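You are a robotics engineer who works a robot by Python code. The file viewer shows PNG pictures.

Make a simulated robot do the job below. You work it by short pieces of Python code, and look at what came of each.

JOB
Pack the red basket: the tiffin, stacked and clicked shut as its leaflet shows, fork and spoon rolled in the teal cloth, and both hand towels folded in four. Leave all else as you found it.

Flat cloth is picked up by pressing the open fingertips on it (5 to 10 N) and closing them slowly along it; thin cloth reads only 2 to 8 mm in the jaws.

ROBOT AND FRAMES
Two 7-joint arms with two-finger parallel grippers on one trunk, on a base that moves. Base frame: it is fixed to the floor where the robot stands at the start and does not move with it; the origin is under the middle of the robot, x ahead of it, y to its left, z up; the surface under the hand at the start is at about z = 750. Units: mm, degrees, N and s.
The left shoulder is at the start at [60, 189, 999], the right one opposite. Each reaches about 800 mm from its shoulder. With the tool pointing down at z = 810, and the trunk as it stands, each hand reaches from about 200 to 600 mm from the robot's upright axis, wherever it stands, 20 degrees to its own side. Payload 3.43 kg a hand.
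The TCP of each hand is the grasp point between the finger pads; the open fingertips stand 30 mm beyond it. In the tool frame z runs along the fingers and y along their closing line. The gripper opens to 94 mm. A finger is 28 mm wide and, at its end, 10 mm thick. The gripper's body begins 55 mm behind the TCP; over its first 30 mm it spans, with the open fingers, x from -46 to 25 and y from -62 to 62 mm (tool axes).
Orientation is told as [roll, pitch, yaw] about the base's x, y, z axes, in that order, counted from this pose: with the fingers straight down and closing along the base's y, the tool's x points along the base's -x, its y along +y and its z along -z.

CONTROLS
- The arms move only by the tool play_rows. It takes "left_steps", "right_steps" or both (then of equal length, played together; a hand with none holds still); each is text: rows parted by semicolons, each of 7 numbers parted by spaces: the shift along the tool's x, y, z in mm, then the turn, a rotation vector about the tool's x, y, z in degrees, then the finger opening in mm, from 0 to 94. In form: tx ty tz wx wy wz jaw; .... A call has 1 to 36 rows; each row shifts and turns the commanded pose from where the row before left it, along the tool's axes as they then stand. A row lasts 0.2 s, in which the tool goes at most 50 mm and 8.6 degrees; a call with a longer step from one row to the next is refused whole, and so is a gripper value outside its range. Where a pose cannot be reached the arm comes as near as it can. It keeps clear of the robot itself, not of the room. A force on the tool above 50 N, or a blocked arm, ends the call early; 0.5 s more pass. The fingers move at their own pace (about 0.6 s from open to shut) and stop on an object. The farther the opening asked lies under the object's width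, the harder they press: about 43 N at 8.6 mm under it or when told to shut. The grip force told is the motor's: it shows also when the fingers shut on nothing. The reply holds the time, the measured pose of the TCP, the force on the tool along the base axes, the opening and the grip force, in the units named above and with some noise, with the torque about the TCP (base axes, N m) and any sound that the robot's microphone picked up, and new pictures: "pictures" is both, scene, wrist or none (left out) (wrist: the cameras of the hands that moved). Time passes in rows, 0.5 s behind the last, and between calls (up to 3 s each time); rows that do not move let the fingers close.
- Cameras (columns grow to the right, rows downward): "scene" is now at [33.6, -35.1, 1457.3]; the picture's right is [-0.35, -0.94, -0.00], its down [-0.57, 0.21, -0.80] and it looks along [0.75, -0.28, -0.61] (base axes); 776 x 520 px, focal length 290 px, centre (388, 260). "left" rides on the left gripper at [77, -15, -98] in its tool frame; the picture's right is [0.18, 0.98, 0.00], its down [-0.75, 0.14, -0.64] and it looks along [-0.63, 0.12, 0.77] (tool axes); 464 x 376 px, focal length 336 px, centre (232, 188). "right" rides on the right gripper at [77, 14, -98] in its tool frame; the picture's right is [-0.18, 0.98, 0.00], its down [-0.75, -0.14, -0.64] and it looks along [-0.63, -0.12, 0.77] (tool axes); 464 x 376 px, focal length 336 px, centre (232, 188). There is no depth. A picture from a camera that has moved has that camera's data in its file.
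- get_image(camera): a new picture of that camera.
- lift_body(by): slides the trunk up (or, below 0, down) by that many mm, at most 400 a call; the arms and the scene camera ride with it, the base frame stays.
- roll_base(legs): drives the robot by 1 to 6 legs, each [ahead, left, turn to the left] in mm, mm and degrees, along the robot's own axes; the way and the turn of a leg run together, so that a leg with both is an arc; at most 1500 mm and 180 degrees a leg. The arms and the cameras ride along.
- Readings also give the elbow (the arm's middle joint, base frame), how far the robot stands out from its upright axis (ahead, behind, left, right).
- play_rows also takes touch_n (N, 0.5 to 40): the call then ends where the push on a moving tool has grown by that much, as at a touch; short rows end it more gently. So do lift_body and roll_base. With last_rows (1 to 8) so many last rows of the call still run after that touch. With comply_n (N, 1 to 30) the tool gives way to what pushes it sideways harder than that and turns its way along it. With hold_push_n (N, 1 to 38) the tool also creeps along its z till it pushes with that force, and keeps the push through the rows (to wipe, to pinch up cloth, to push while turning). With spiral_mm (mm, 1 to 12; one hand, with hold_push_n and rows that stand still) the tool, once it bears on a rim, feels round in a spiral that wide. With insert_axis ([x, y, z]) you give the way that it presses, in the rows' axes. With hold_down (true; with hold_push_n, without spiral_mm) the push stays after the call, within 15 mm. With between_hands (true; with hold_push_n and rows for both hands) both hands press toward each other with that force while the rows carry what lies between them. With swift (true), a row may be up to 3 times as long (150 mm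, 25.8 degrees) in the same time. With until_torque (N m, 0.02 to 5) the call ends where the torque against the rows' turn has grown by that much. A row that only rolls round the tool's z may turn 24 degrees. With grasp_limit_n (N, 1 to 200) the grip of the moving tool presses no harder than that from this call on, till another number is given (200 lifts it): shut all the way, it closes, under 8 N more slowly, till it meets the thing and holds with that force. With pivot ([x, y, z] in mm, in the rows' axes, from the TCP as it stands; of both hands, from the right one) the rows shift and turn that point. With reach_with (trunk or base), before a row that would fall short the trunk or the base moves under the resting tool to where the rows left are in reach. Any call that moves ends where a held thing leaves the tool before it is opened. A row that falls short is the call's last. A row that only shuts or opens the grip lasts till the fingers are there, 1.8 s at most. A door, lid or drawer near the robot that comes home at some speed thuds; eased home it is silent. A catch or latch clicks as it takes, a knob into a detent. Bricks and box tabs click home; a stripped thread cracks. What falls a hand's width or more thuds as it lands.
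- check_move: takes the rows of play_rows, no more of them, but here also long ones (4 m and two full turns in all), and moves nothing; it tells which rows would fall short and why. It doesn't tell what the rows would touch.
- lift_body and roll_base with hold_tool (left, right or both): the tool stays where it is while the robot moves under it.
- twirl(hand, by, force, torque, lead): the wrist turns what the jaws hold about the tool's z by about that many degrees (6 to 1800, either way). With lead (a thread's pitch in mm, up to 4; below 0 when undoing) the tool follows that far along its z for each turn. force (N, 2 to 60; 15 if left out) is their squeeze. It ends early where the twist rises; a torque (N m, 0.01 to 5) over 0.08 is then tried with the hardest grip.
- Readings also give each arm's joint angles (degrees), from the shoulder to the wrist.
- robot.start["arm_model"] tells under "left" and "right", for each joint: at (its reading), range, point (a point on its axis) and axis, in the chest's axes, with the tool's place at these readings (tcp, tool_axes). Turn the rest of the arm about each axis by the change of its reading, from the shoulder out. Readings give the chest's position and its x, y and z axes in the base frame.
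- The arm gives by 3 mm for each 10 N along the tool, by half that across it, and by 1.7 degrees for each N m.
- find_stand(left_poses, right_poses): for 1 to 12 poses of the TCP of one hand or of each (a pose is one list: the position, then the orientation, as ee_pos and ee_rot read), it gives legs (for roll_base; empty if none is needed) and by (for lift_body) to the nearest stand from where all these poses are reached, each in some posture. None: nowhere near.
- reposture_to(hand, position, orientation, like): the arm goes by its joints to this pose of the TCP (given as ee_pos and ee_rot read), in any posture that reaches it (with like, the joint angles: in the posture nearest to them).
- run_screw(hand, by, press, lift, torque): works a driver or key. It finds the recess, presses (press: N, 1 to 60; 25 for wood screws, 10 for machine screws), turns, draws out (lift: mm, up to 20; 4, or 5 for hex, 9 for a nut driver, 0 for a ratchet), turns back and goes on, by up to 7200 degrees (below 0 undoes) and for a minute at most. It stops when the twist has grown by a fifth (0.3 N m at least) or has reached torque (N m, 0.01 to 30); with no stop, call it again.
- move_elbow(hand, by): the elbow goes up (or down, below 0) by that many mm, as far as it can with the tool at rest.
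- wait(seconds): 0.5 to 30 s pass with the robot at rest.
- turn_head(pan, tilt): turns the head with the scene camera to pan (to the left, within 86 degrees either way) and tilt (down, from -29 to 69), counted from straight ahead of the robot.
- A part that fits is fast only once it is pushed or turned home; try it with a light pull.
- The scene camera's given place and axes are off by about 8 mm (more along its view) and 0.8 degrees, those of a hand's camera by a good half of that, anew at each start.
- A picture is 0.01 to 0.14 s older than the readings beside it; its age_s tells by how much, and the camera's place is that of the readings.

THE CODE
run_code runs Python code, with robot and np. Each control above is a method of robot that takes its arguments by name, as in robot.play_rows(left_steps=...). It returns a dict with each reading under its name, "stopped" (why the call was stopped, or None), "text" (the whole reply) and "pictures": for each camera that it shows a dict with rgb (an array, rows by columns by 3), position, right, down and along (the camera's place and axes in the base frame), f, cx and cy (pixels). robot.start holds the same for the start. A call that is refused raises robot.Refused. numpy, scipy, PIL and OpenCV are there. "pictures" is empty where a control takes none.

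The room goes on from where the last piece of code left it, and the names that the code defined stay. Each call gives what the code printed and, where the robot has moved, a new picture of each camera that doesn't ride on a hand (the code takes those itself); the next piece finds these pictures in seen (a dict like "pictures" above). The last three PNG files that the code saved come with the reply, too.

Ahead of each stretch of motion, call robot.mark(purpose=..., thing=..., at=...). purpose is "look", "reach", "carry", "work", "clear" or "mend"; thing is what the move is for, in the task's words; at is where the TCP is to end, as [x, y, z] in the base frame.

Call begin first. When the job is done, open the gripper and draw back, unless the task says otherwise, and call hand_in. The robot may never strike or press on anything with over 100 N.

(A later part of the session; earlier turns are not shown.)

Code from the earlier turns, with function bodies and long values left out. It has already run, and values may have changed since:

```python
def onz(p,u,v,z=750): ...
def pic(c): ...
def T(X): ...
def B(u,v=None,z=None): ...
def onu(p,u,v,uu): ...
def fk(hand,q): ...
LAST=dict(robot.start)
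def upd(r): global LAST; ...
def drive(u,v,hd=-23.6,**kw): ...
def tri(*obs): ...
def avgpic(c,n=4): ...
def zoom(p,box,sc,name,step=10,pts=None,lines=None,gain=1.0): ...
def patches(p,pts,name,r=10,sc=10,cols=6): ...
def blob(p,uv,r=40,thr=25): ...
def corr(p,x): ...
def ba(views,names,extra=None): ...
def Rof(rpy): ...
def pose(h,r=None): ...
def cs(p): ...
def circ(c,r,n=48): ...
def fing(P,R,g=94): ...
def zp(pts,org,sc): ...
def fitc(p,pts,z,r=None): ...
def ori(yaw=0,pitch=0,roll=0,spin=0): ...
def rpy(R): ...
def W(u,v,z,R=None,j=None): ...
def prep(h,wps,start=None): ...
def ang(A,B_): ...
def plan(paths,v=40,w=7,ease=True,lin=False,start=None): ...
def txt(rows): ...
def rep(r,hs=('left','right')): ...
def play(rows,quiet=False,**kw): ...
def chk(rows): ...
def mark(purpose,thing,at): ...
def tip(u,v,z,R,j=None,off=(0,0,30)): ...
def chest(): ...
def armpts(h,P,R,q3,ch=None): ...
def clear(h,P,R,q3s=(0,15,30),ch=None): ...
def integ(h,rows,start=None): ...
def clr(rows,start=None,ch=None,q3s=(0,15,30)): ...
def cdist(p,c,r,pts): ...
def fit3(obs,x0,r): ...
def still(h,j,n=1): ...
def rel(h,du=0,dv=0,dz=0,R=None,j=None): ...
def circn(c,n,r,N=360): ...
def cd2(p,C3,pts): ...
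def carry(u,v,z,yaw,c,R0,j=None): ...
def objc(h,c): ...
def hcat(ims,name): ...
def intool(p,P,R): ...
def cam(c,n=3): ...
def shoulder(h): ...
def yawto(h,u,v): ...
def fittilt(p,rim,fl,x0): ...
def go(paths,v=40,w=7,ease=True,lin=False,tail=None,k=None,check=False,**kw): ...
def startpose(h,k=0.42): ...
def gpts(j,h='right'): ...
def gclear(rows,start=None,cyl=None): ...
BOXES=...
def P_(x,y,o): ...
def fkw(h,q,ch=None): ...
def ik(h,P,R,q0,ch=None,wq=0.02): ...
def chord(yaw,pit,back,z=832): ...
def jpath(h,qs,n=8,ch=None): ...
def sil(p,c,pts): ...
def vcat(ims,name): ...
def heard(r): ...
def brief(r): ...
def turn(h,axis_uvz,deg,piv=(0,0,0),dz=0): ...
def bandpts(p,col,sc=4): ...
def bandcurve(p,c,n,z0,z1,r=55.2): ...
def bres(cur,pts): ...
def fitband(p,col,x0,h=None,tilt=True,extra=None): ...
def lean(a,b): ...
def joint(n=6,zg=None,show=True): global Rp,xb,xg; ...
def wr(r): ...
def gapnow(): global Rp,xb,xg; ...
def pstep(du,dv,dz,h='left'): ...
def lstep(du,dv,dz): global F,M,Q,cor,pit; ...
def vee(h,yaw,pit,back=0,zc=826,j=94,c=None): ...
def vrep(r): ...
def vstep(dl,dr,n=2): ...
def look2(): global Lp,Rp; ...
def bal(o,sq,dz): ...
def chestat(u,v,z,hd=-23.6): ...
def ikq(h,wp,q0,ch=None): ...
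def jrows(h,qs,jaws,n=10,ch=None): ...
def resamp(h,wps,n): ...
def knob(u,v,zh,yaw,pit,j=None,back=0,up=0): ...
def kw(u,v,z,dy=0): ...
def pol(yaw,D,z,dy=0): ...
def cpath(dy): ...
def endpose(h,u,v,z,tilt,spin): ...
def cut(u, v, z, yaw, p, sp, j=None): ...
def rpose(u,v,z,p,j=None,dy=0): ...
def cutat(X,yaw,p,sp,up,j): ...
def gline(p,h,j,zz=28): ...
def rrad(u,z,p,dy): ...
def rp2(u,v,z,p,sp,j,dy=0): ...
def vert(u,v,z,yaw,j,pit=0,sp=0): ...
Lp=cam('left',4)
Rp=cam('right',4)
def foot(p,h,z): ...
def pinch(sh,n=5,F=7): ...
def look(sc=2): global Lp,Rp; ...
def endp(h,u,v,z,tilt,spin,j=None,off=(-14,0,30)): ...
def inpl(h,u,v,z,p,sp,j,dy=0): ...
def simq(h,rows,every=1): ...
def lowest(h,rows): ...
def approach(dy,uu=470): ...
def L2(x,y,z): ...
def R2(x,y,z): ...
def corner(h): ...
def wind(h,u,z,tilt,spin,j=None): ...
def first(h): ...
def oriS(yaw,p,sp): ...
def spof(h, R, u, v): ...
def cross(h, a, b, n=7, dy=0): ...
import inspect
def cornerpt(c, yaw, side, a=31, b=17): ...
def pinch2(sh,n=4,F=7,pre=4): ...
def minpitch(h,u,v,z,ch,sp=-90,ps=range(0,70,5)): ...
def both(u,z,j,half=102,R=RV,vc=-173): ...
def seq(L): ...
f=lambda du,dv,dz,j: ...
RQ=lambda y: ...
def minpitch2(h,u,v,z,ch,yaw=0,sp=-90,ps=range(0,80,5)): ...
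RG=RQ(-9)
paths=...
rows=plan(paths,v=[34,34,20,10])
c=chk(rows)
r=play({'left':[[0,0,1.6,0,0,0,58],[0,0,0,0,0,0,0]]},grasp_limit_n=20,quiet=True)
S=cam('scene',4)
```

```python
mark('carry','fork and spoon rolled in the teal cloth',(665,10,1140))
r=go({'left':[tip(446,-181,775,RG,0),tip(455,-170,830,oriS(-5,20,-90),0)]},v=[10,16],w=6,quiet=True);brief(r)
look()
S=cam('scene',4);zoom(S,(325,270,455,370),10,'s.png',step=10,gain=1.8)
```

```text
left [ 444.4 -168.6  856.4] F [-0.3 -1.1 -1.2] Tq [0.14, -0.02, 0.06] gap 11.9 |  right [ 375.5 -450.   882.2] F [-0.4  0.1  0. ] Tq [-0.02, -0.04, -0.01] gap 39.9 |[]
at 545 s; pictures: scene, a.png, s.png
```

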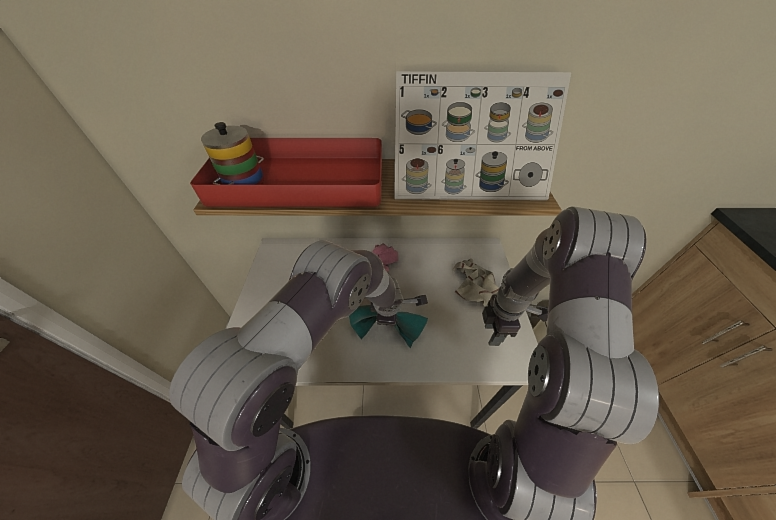

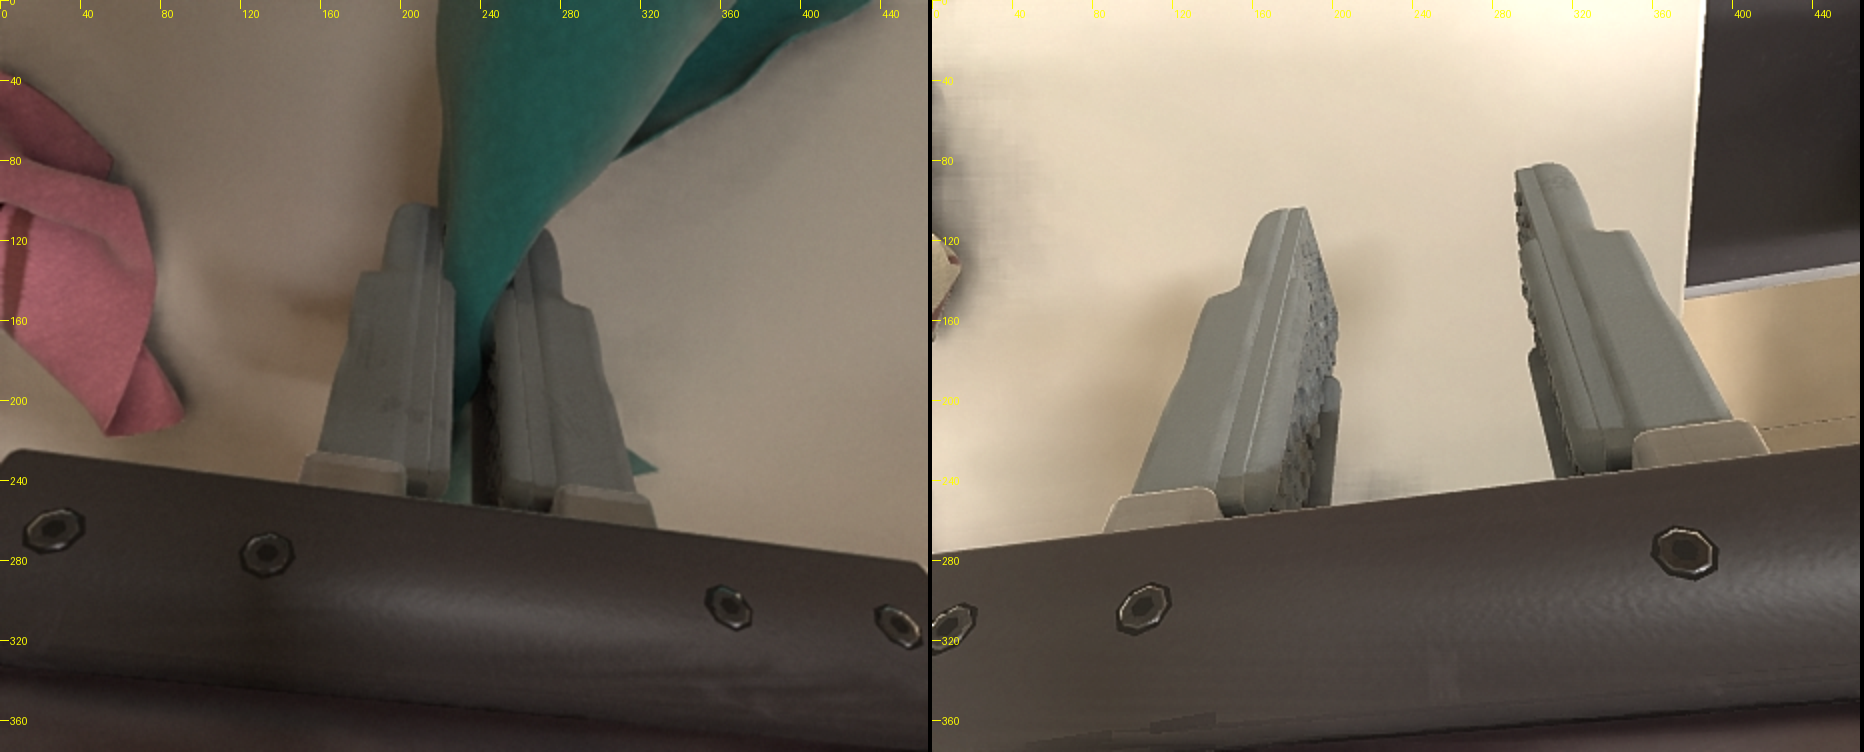

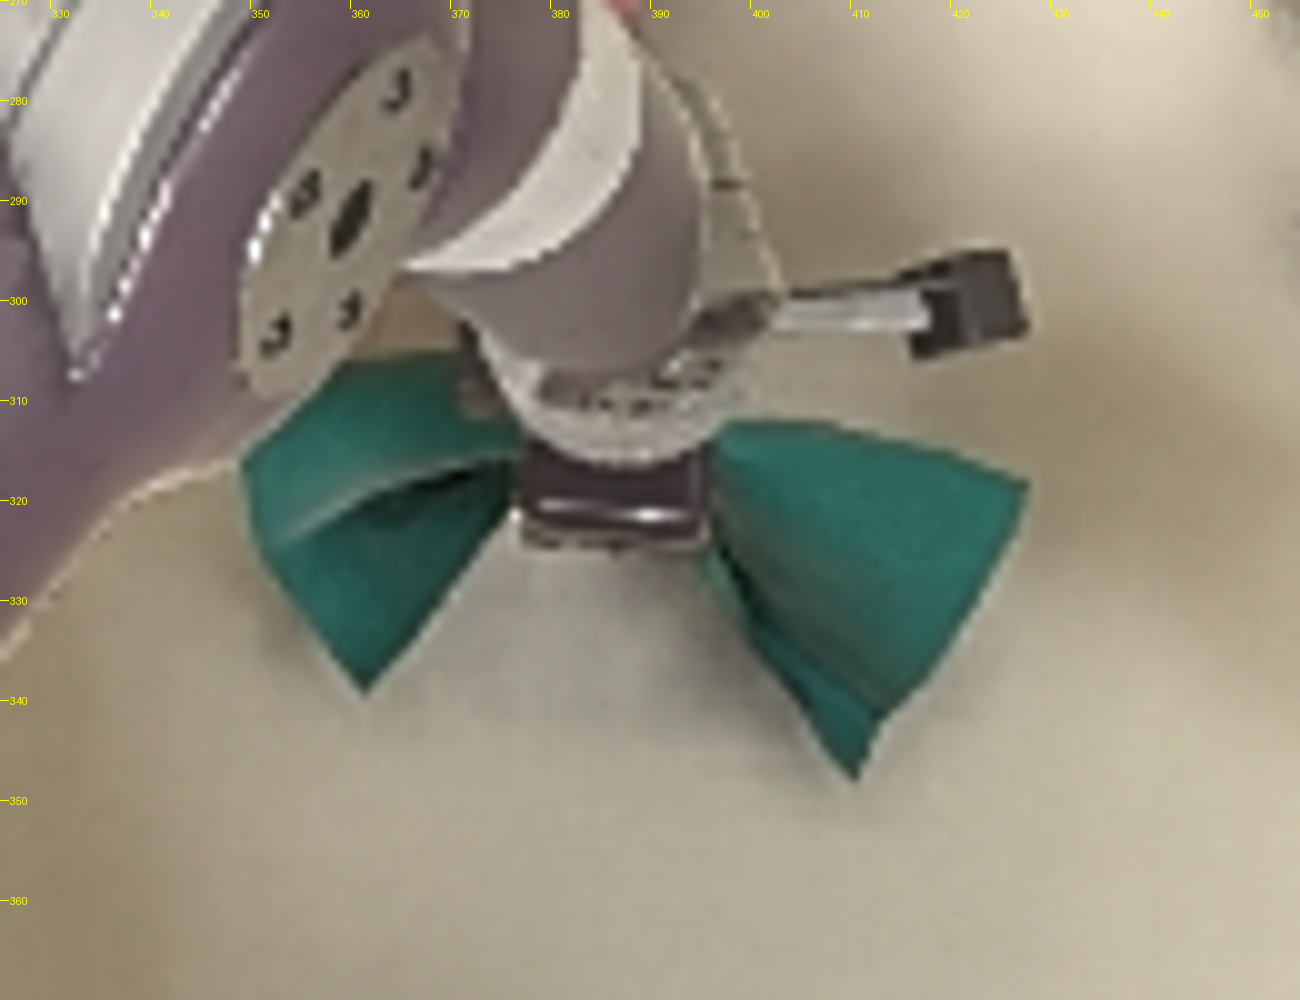

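```python
X,e=tri((S,361.5,339),(Lp,329,234));print('left corner',T(X),e)
for z in(753,765,780):print(z,T(onz(S,410.3,348,z)),T(onz(S,361.5,339,z)))
print('ends',T(onz(S,349,316,835)),T(onz(S,427.5,318.5,830)))
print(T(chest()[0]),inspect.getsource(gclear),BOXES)
```

```text
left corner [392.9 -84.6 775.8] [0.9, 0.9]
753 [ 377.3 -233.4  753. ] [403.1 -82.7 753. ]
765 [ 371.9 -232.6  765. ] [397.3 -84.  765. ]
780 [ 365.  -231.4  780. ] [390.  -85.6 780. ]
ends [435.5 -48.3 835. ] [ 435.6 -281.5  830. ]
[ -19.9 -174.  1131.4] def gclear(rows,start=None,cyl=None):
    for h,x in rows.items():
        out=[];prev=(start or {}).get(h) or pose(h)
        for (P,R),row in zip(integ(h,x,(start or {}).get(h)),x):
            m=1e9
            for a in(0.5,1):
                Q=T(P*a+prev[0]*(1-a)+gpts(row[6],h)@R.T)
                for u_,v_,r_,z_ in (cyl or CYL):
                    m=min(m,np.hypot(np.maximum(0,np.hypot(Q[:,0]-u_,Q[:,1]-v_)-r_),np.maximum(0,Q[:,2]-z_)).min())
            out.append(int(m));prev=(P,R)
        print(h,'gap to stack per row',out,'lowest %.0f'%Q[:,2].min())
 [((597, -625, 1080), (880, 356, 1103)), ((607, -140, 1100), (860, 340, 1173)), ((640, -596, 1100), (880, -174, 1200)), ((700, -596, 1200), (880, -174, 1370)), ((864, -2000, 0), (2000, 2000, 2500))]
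at 545 s; pictures: none, as the robot has not moved
```

```python
r=upd(robot.lift_body(by=120));brief(r)
r=drive(48,-173);brief(r);print(T(chest()[0]),r['left_joint angles'])
RPp=lambda p,y=0:oriS(y,p,-90)
paths={'left':[tip(505,-120,1040,RPp(24,-4),0),tip(505,-40,1180,RPp(32,-2),0),tip(550,8,1275,RPp(41),0),tip(680,15,1285,RPp(50),0),tip(780,15,1250,RPp(57),0),tip(800,15,1215,RPp(58),0)]}
rows=plan(paths,v=32,w=6);c=chk(rows);clr(rows);simq('left',rows['left'],2)
st={'left':paths['left'][-1][:2]}
rows2=plan({'left':[tip(795,15,1190,RPp(58),0),tip(765,15,1158,RPp(52),0),tip(728,15,1132,RPp(33),0),tip(695,15,1121,RPp(17),0),tip(664,15,1117,RPp(9),0)]},v=14,w=5,start=st)
def boxgap(h,rows,start=None,boxes=None):
    WALLS=boxes or [((594,-625,1080),(880,356,1106)),((603,-142,1100),(609,344,1175)),((850,-142,1100),(856,344,1175)),((603,-142,1100),(856,-136,1175)),((640,190,1100),(800,330,1345)),((640,-596,1100),(880,-174,1200)),((700,-596,1200),(880,-174,1370)),((864,-2000,0),(2000,2000,2500))]
    out=[]
    for (P,R),row in zip(integ(h,rows,start),rows):
        G=gpts(max(row[6],12),h);G=np.r_[G,[(x,y,-120) for x in(-46,25) for y in(-45,0,45)]]
        Q=T(P+G@R.T);out.append(int(min(np.linalg.norm(np.maximum(0,np.maximum(np.array(lo)-Q,Q-np.array(hi))),axis=1).min() for lo,hi in WALLS[1:])))
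    print(h,'gap to walls',out)
boxgap('left',rows['left']);boxgap('left',rows2['left'],st['left']);clr(rows2,start=st)
```

```text
left [ 444.9 -168.7  976. ] F [ 0.  -0.9 -0.6] Tq [0.08, 0.04, 0.05] gap 11.9 |  right [ 375.5 -450.1 1002.1] F [-0.3  0.2  0. ] Tq [-0.04, -0.03, -0.01] gap 39.9 |[] 
base [  44.4 -170.     0. ] -23.5 None
  left [ 512.5 -167.9  976.8] F [-0.1 -0.9 -0.7] Tq [0.12, 0.03, 0.06] gap 11.9 |  right [ 442.9 -449.2 1003.1] F [-0.3  0.2  0. ] Tq [-0.04, -0.04, 0.0] gap 39.9 |[] 
[  48.8 -173.1 1251.3] [-28.0, 23.5, 54.3, 75.8, -46.3, 11.0, 157.7]
22 rows: every row is in reach
left clear min 44 at row 21 of 22, end 44; wrist dist max 500
left [[-47, 11, 158], [-48, 11, 156], [-45, 11, 150], [-37, 11, 138], [-22, 13, 119], [-8, 17, 101], [-3, 17, 94], [-1, 14, 92], [-1, 11, 91], [-1, 8, 91], [-3, 3, 93]] [0, 37, 14, 69, -6, 1, 96]
left gap to walls [61, 61, 68, 73, 76, 84, 85, 85, 86, 91, 102, 112, 108, 99, 97, 104, 118, 103, 92, 80, 62, 56]
left gap to walls [57, 55, 51, 39, 27, 20, 18, 18, 15, 13, 11, 8, 10, 16, 19]
left clear min -13 at row 14 of 15, end -13; wrist dist max 529
at 550 s; pictures: scene
```

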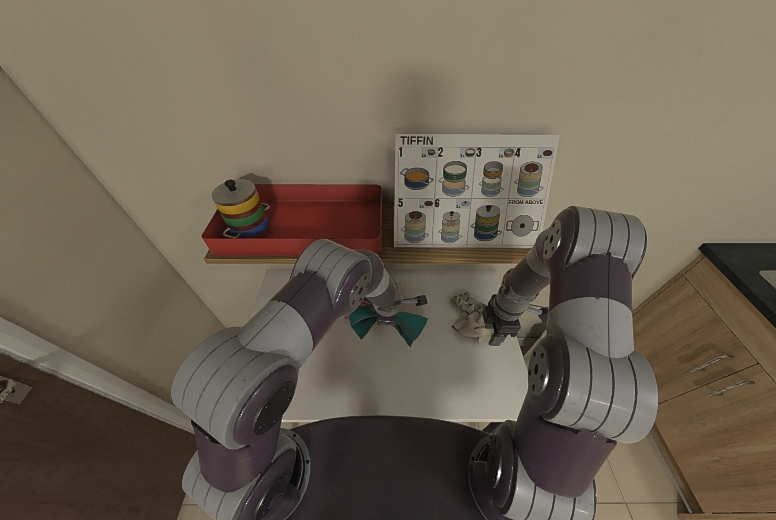

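```python
vs=shoulder('left')[1]+1;print(vs,yawto('left',800,vs))
IP=lambda u,z,p,j=0:inpl('left',u,vs,z,p,-90,j)
paths={'left':[tip(505,-120,1040,RPp(22,-4),0),tip(505,-35,1180,RPp(28,-2),0),IP(550,1275,38),IP(615,1286,43),IP(680,1285,48),IP(740,1270,53),IP(785,1243,57),IP(802,1215,59)]}
rows=plan(paths,v=[34,34,32,32,30,26,22,16],w=6);c=chk(rows);clr(rows);simq('left',rows['left'],2)
if 'every row' in c['text']:
    r=play(rows,quiet=True);brief(r);print(r['left_joint angles'])
    look()
    S=cam('scene',4);zoom(S,(190,130,420,280),6,'s.png',step=10,gain=1.4)
```

```text
17.36501905658461 0.08282593395365088
24 rows: every row is in reach
left clear min 42 at row 23 of 24, end 42; wrist dist max 500
left [[-46, 11, 157], [-43, 11, 151], [-34, 11, 139], [-21, 14, 121], [-10, 19, 105], [-1, 23, 92], [0, 22, 90], [0, 18, 90], [0, 15, 90], [0, 10, 90], [0, 5, 90], [0, 1, 90]] [0, 38, 13, 70, 0, -1, 90]
  left [ 776.7   18.5 1229.9] F [ 0.2 -3.  -0.6] Tq [0.19, 0.12, 0.37] gap 11.9 |  right [ 443.1 -448.6 1003.1] F [-0.   0.3 -0.1] Tq [-0.06, -0.01, 0.0] gap 39.9 |[] 
[0.3, 38.0, 13.0, 70.8, 0.8, -0.9, 89.0]
at 555 s; pictures: scene, a.png, s.png
```

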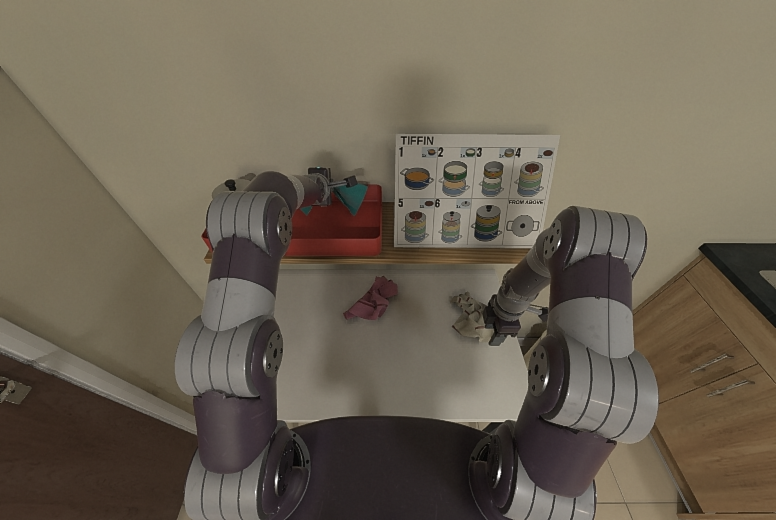

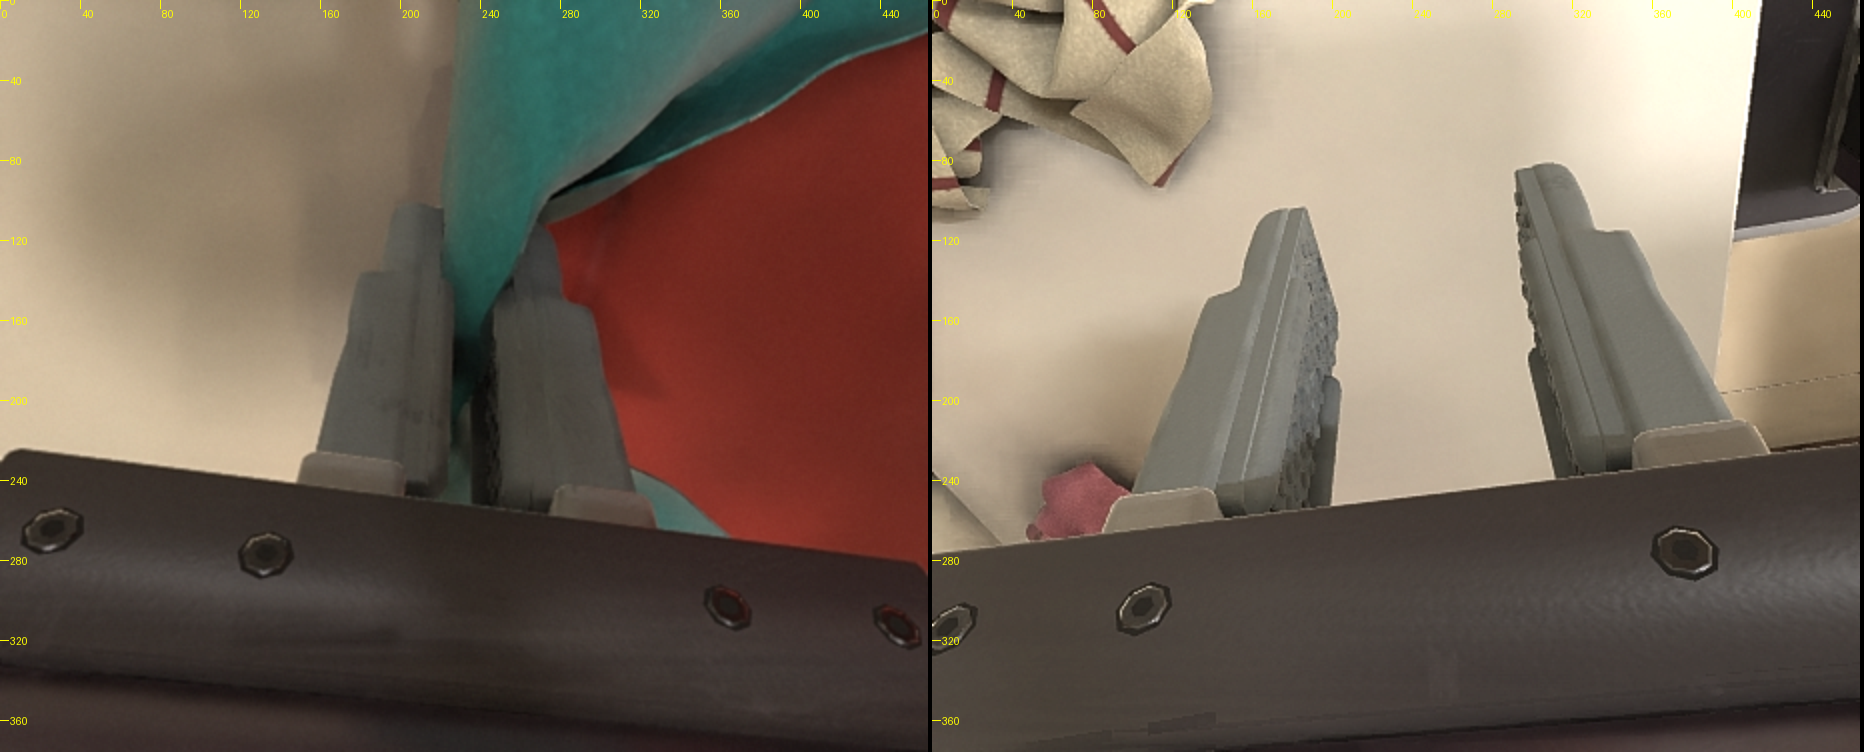

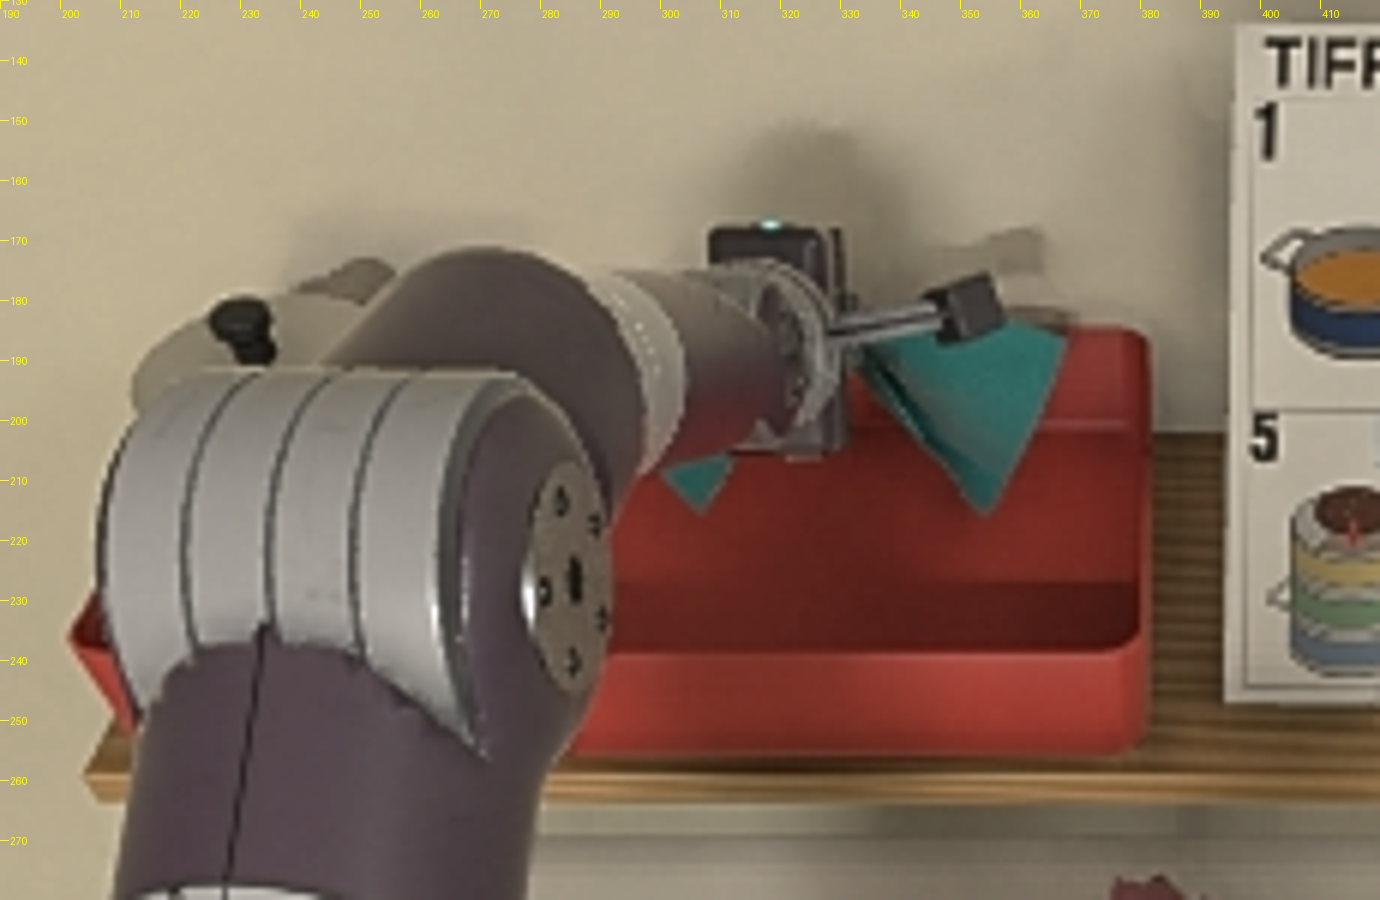

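```python
for u in(760,780,800,820): print(u,T(onu(S,354,216,u)),T(onu(S,306.5,216,u)))
print('rim',T(onz(S,340,239,1171)),T(onz(S,340,184.5,1171)),T(onz(S,381,237,1171)),'floor back',T(onu(S,340,201,852)))
st={'left':pose('left')}
rows2=plan({'left':[IP(800,1192,59),IP(782,1170,57),IP(757,1150,49),IP(728,1132,33),IP(697,1121,17),IP(666,1118,9)]},v=12,w=5)
boxgap('left',rows2['left']);chk(rows2);simq('left',rows2['left'],2)
```

```text
760 [ 760.   -50.5 1123.2] [ 760.    98.6 1119.9]
780 [ 780.   -47.1 1106.3] [ 780.   106.3 1102.9]
800 [ 800.   -43.6 1089.4] [ 800.   114.  1085.9]
820 [ 820.   -40.2 1072.5] [ 820.   121.7 1068.9]
rim [ 609.2  -32.5 1171. ] [ 857.3    0.3 1171. ] [ 619.6 -140.6 1171. ] floor back [ 852.     7.  1109.7]
left gap to walls [54, 53, 50, 48, 38, 29, 20, 16, 16, 16, 14, 14, 10, 9, 11, 16, 20]
17 rows: every row is in reach
left [[3, -2, 87], [0, -5, 90], [0, -6, 90], [0, 0, 90], [0, 12, 90], [0, 26, 90], [0, 39, 90], [0, 51, 90], [0, 55, 90]] [0, 53, -8, 72, 0, 55, 90]
at 555 s; pictures: scene
```

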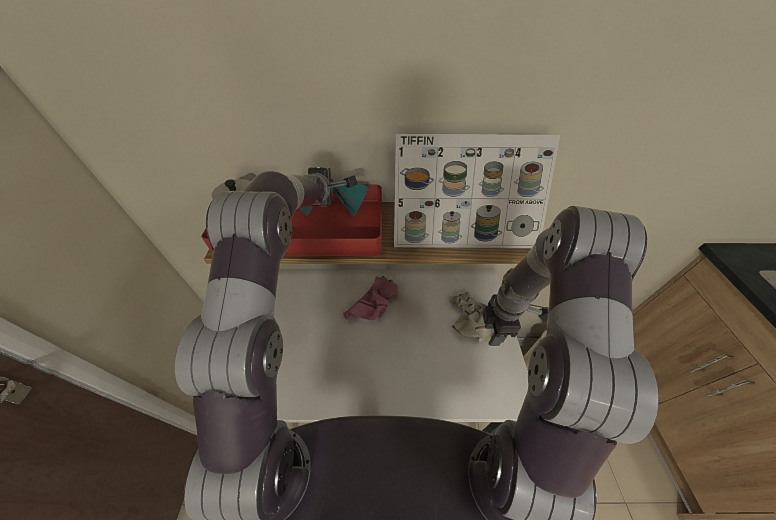

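```python
mark('work','fork and spoon rolled in the teal cloth',(725,17,1180))
rows=plan({'left':[IP(806,1215,65),IP(806,1212,71),IP(792,1196,71),IP(770,1181,68),IP(748,1168,60)]},v=10,w=4)
boxgap('left',rows['left']);c=chk(rows);simq('left',rows['left'],2);clr(rows)
if 'every row' in c['text']:
    r=play(rows,quiet=True);brief(r);print(r['left_joint angles'])
    look()
    S=cam('scene',4);zoom(S,(250,150,400,270),9,'s.png',step=10,gain=1.4)
```

```text
left gap to walls [53, 52, 52, 54, 45, 35, 28, 22, 18, 8, 4]
11 rows: every row is in reach
left [[1, -4, 88], [0, -18, 90], [0, -24, 90], [0, -26, 90], [0, -23, 90], [0, -17, 90]] [0, 30, 22, 85, 0, -17, 90]
left clear min -6 at row 10 of 11, end -6; wrist dist max 496
  left [ 721.8   16.8 1183.7] F [ 0.5 -3.2 -0.6] Tq [0.19, 0.12, 0.39] gap 11.6 |  right [ 443.2 -448.7 1003.1] F [-0.2  0.1 -0.1] Tq [-0.03, -0.03, -0.01] gap 39.9 |[] 
[0.2, 29.6, 22.2, 85.1, -0.3, -17.0, 90.9]
at 558 s; pictures: scene, a.png, s.png
```

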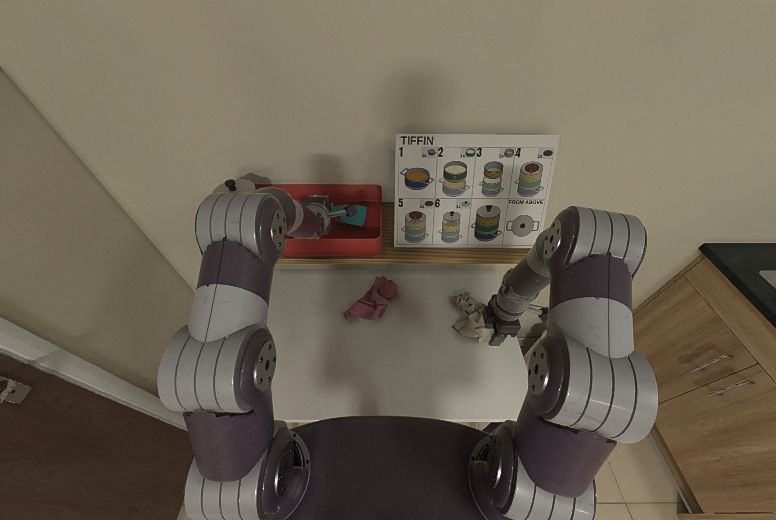

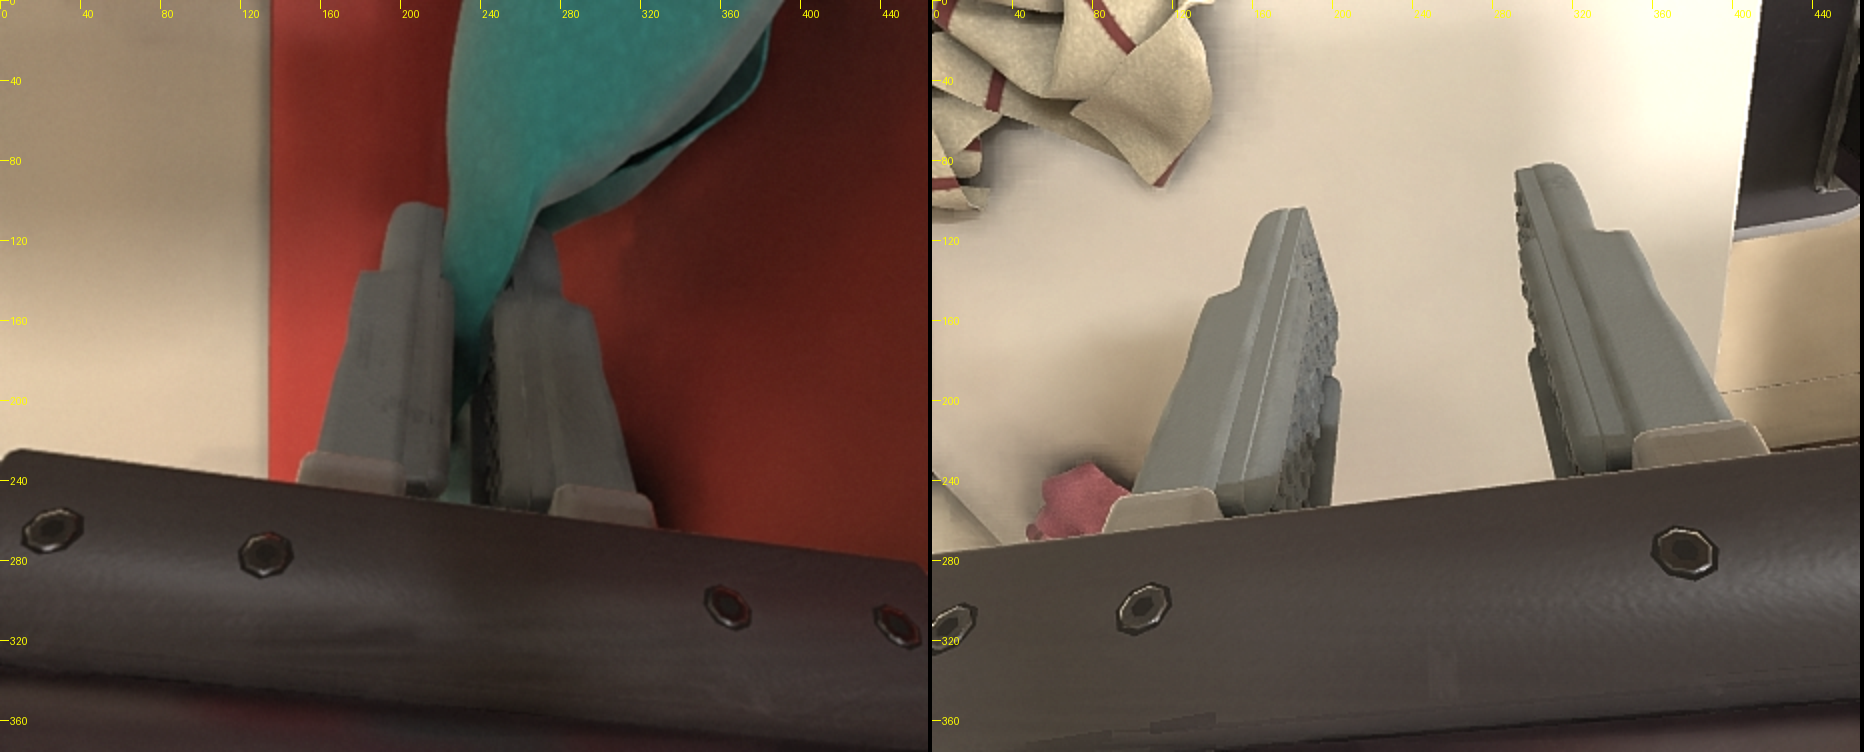

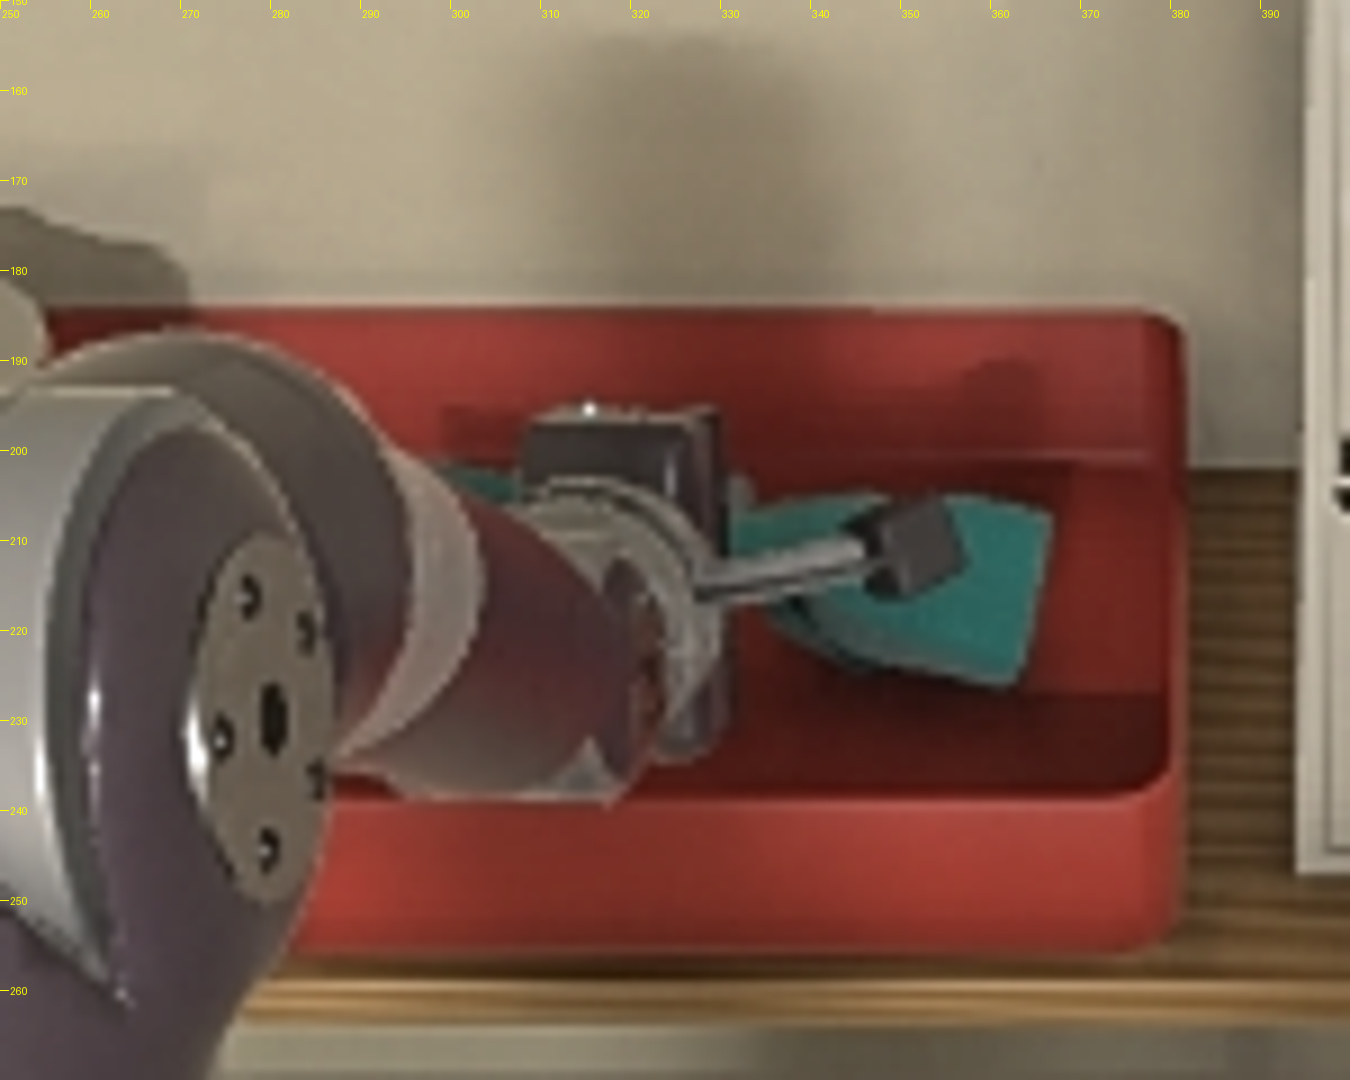

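```python
mark('carry','fork and spoon rolled in the teal cloth',(660,17,1146))
rows=plan({'left':[IP(746,1160,52),IP(740,1147,42),IP(728,1134,31),IP(700,1123,17),IP(666,1117,9)]},v=12,w=4.5)
boxgap('left',rows['left']);c=chk(rows);simq('left',rows['left'],2)
if 'every row' in c['text']:
    r=play(rows,quiet=True);brief(r);print(r['left_joint angles'])
    look()
    S=cam('scene',4);zoom(S,(250,150,400,270),9,'s.png',step=10,gain=1.4)
```

```text
left gap to walls [4, 8, 13, 17, 18, 18, 18, 19, 16, 13, 12, 13, 16, 19]
14 rows: every row is in reach
left [[0, -14, 90], [1, 0, 89], [0, 12, 90], [0, 25, 90], [0, 38, 90], [0, 49, 90], [0, 55, 90]] [0, 52, -6, 70, 0, 55, 90]
  left [ 662.    17.7 1147.6] F [ 1.3 -0.3  3.8] Tq [0.04, -0.08, 0.02] gap 10.6 |  right [ 443.2 -448.8 1003. ] F [-0.2  0.2 -0.4] Tq [-0.04, -0.03, 0.0] gap 39.9 |[] 
[0.2, 46.1, 5.1, 63.7, -0.1, 55.8, 89.5]
at 561 s; pictures: scene, a.png, s.png
```

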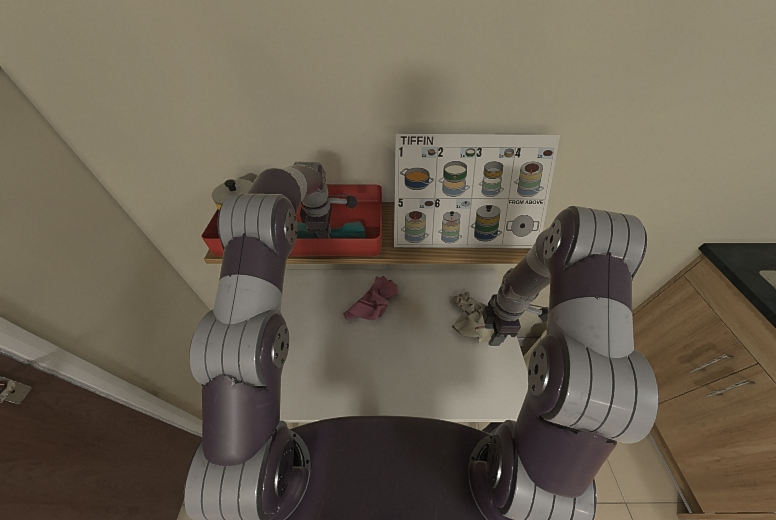

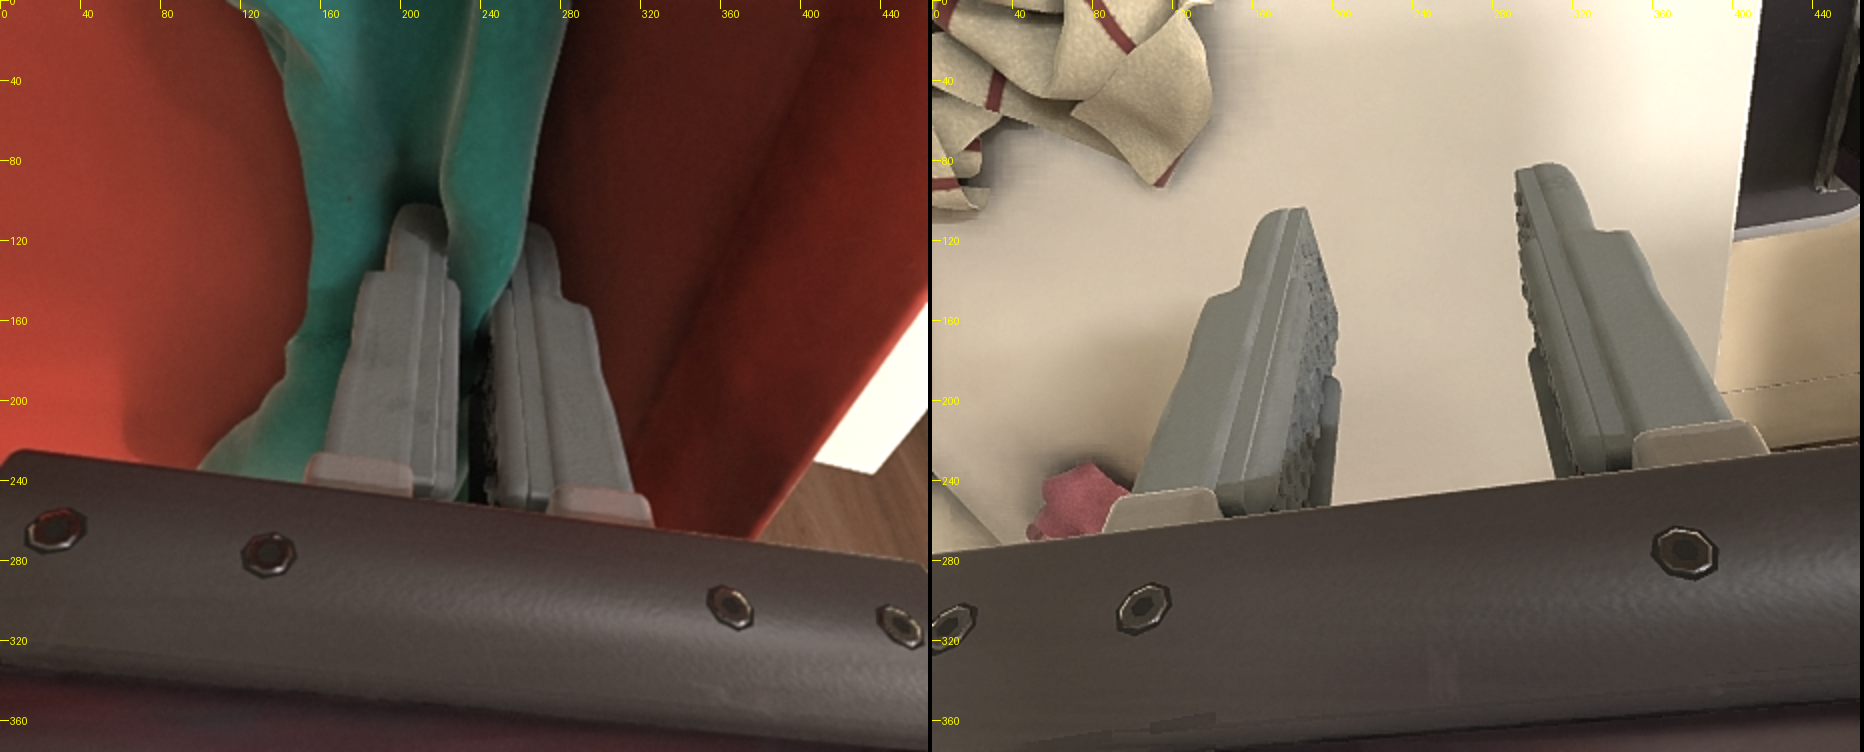

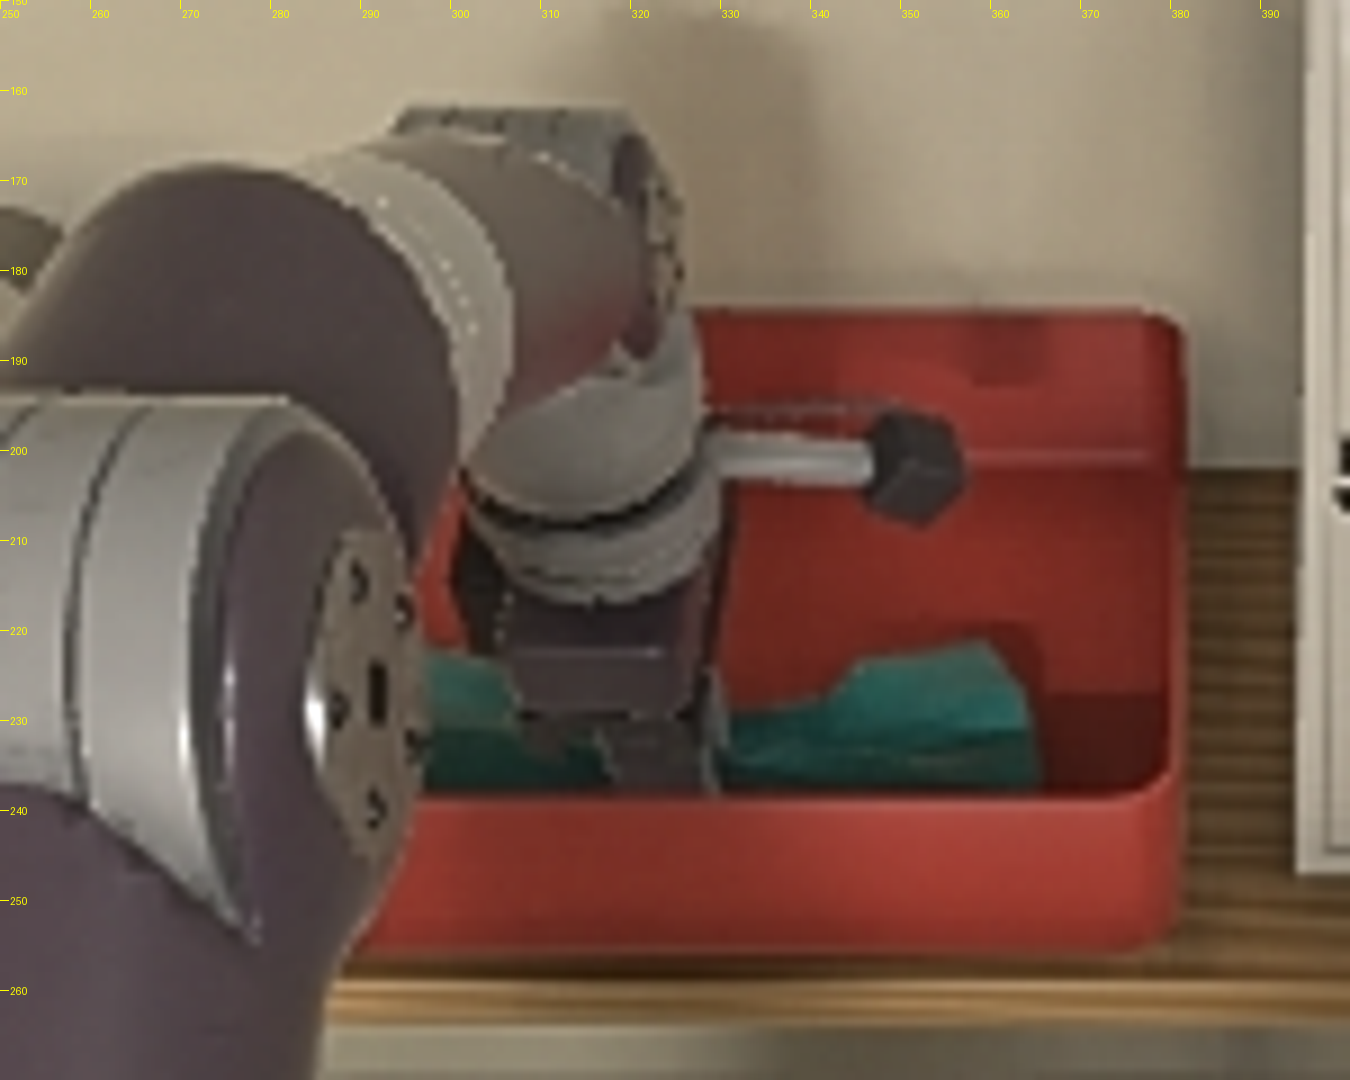

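```python
mark('clear','fork and spoon rolled in the teal cloth',(690,-20,1230))
rows=plan({'left':[IP(666,1121,10,26),IP(668,1150,13,30),tip(695,-10,1185,RPp(22),34),tip(712,-35,1190,RPp(25),34)]},v=[3,14,24,16],w=6)
rows['left']=[[0,0,-1.5,0,0,0,24]]+rows['left']
boxgap('left',rows['left']);c=chk(rows)
if 'every row' in c['text']:
    r=play(rows,quiet=True,grasp_limit_n=200);brief(r);print(r['left_joint angles'])
    look()
    S=cam('scene',4);zoom(S,(250,150,400,270),9,'s.png',step=10,gain=1.4)
```

```text
left gap to walls [21, 22, 19, 20, 23, 31, 48, 58, 45, 39]
10 rows: every row is in reach
  left [ 699.   -34.6 1217.2] F [ 0.2 -1.   0.1] Tq [0.11, 0.05, 0.08] gap 33.7 |  right [ 443.1 -448.8 1003. ] F [-0.1  0.3 -0.2] Tq [-0.05, -0.02, 0.0] gap 39.9 |[] 
[-5.7, 40.7, 3.5, 65.7, -3.4, 45.2, 98.0]
at 564 s; pictures: scene, a.png, s.png
```

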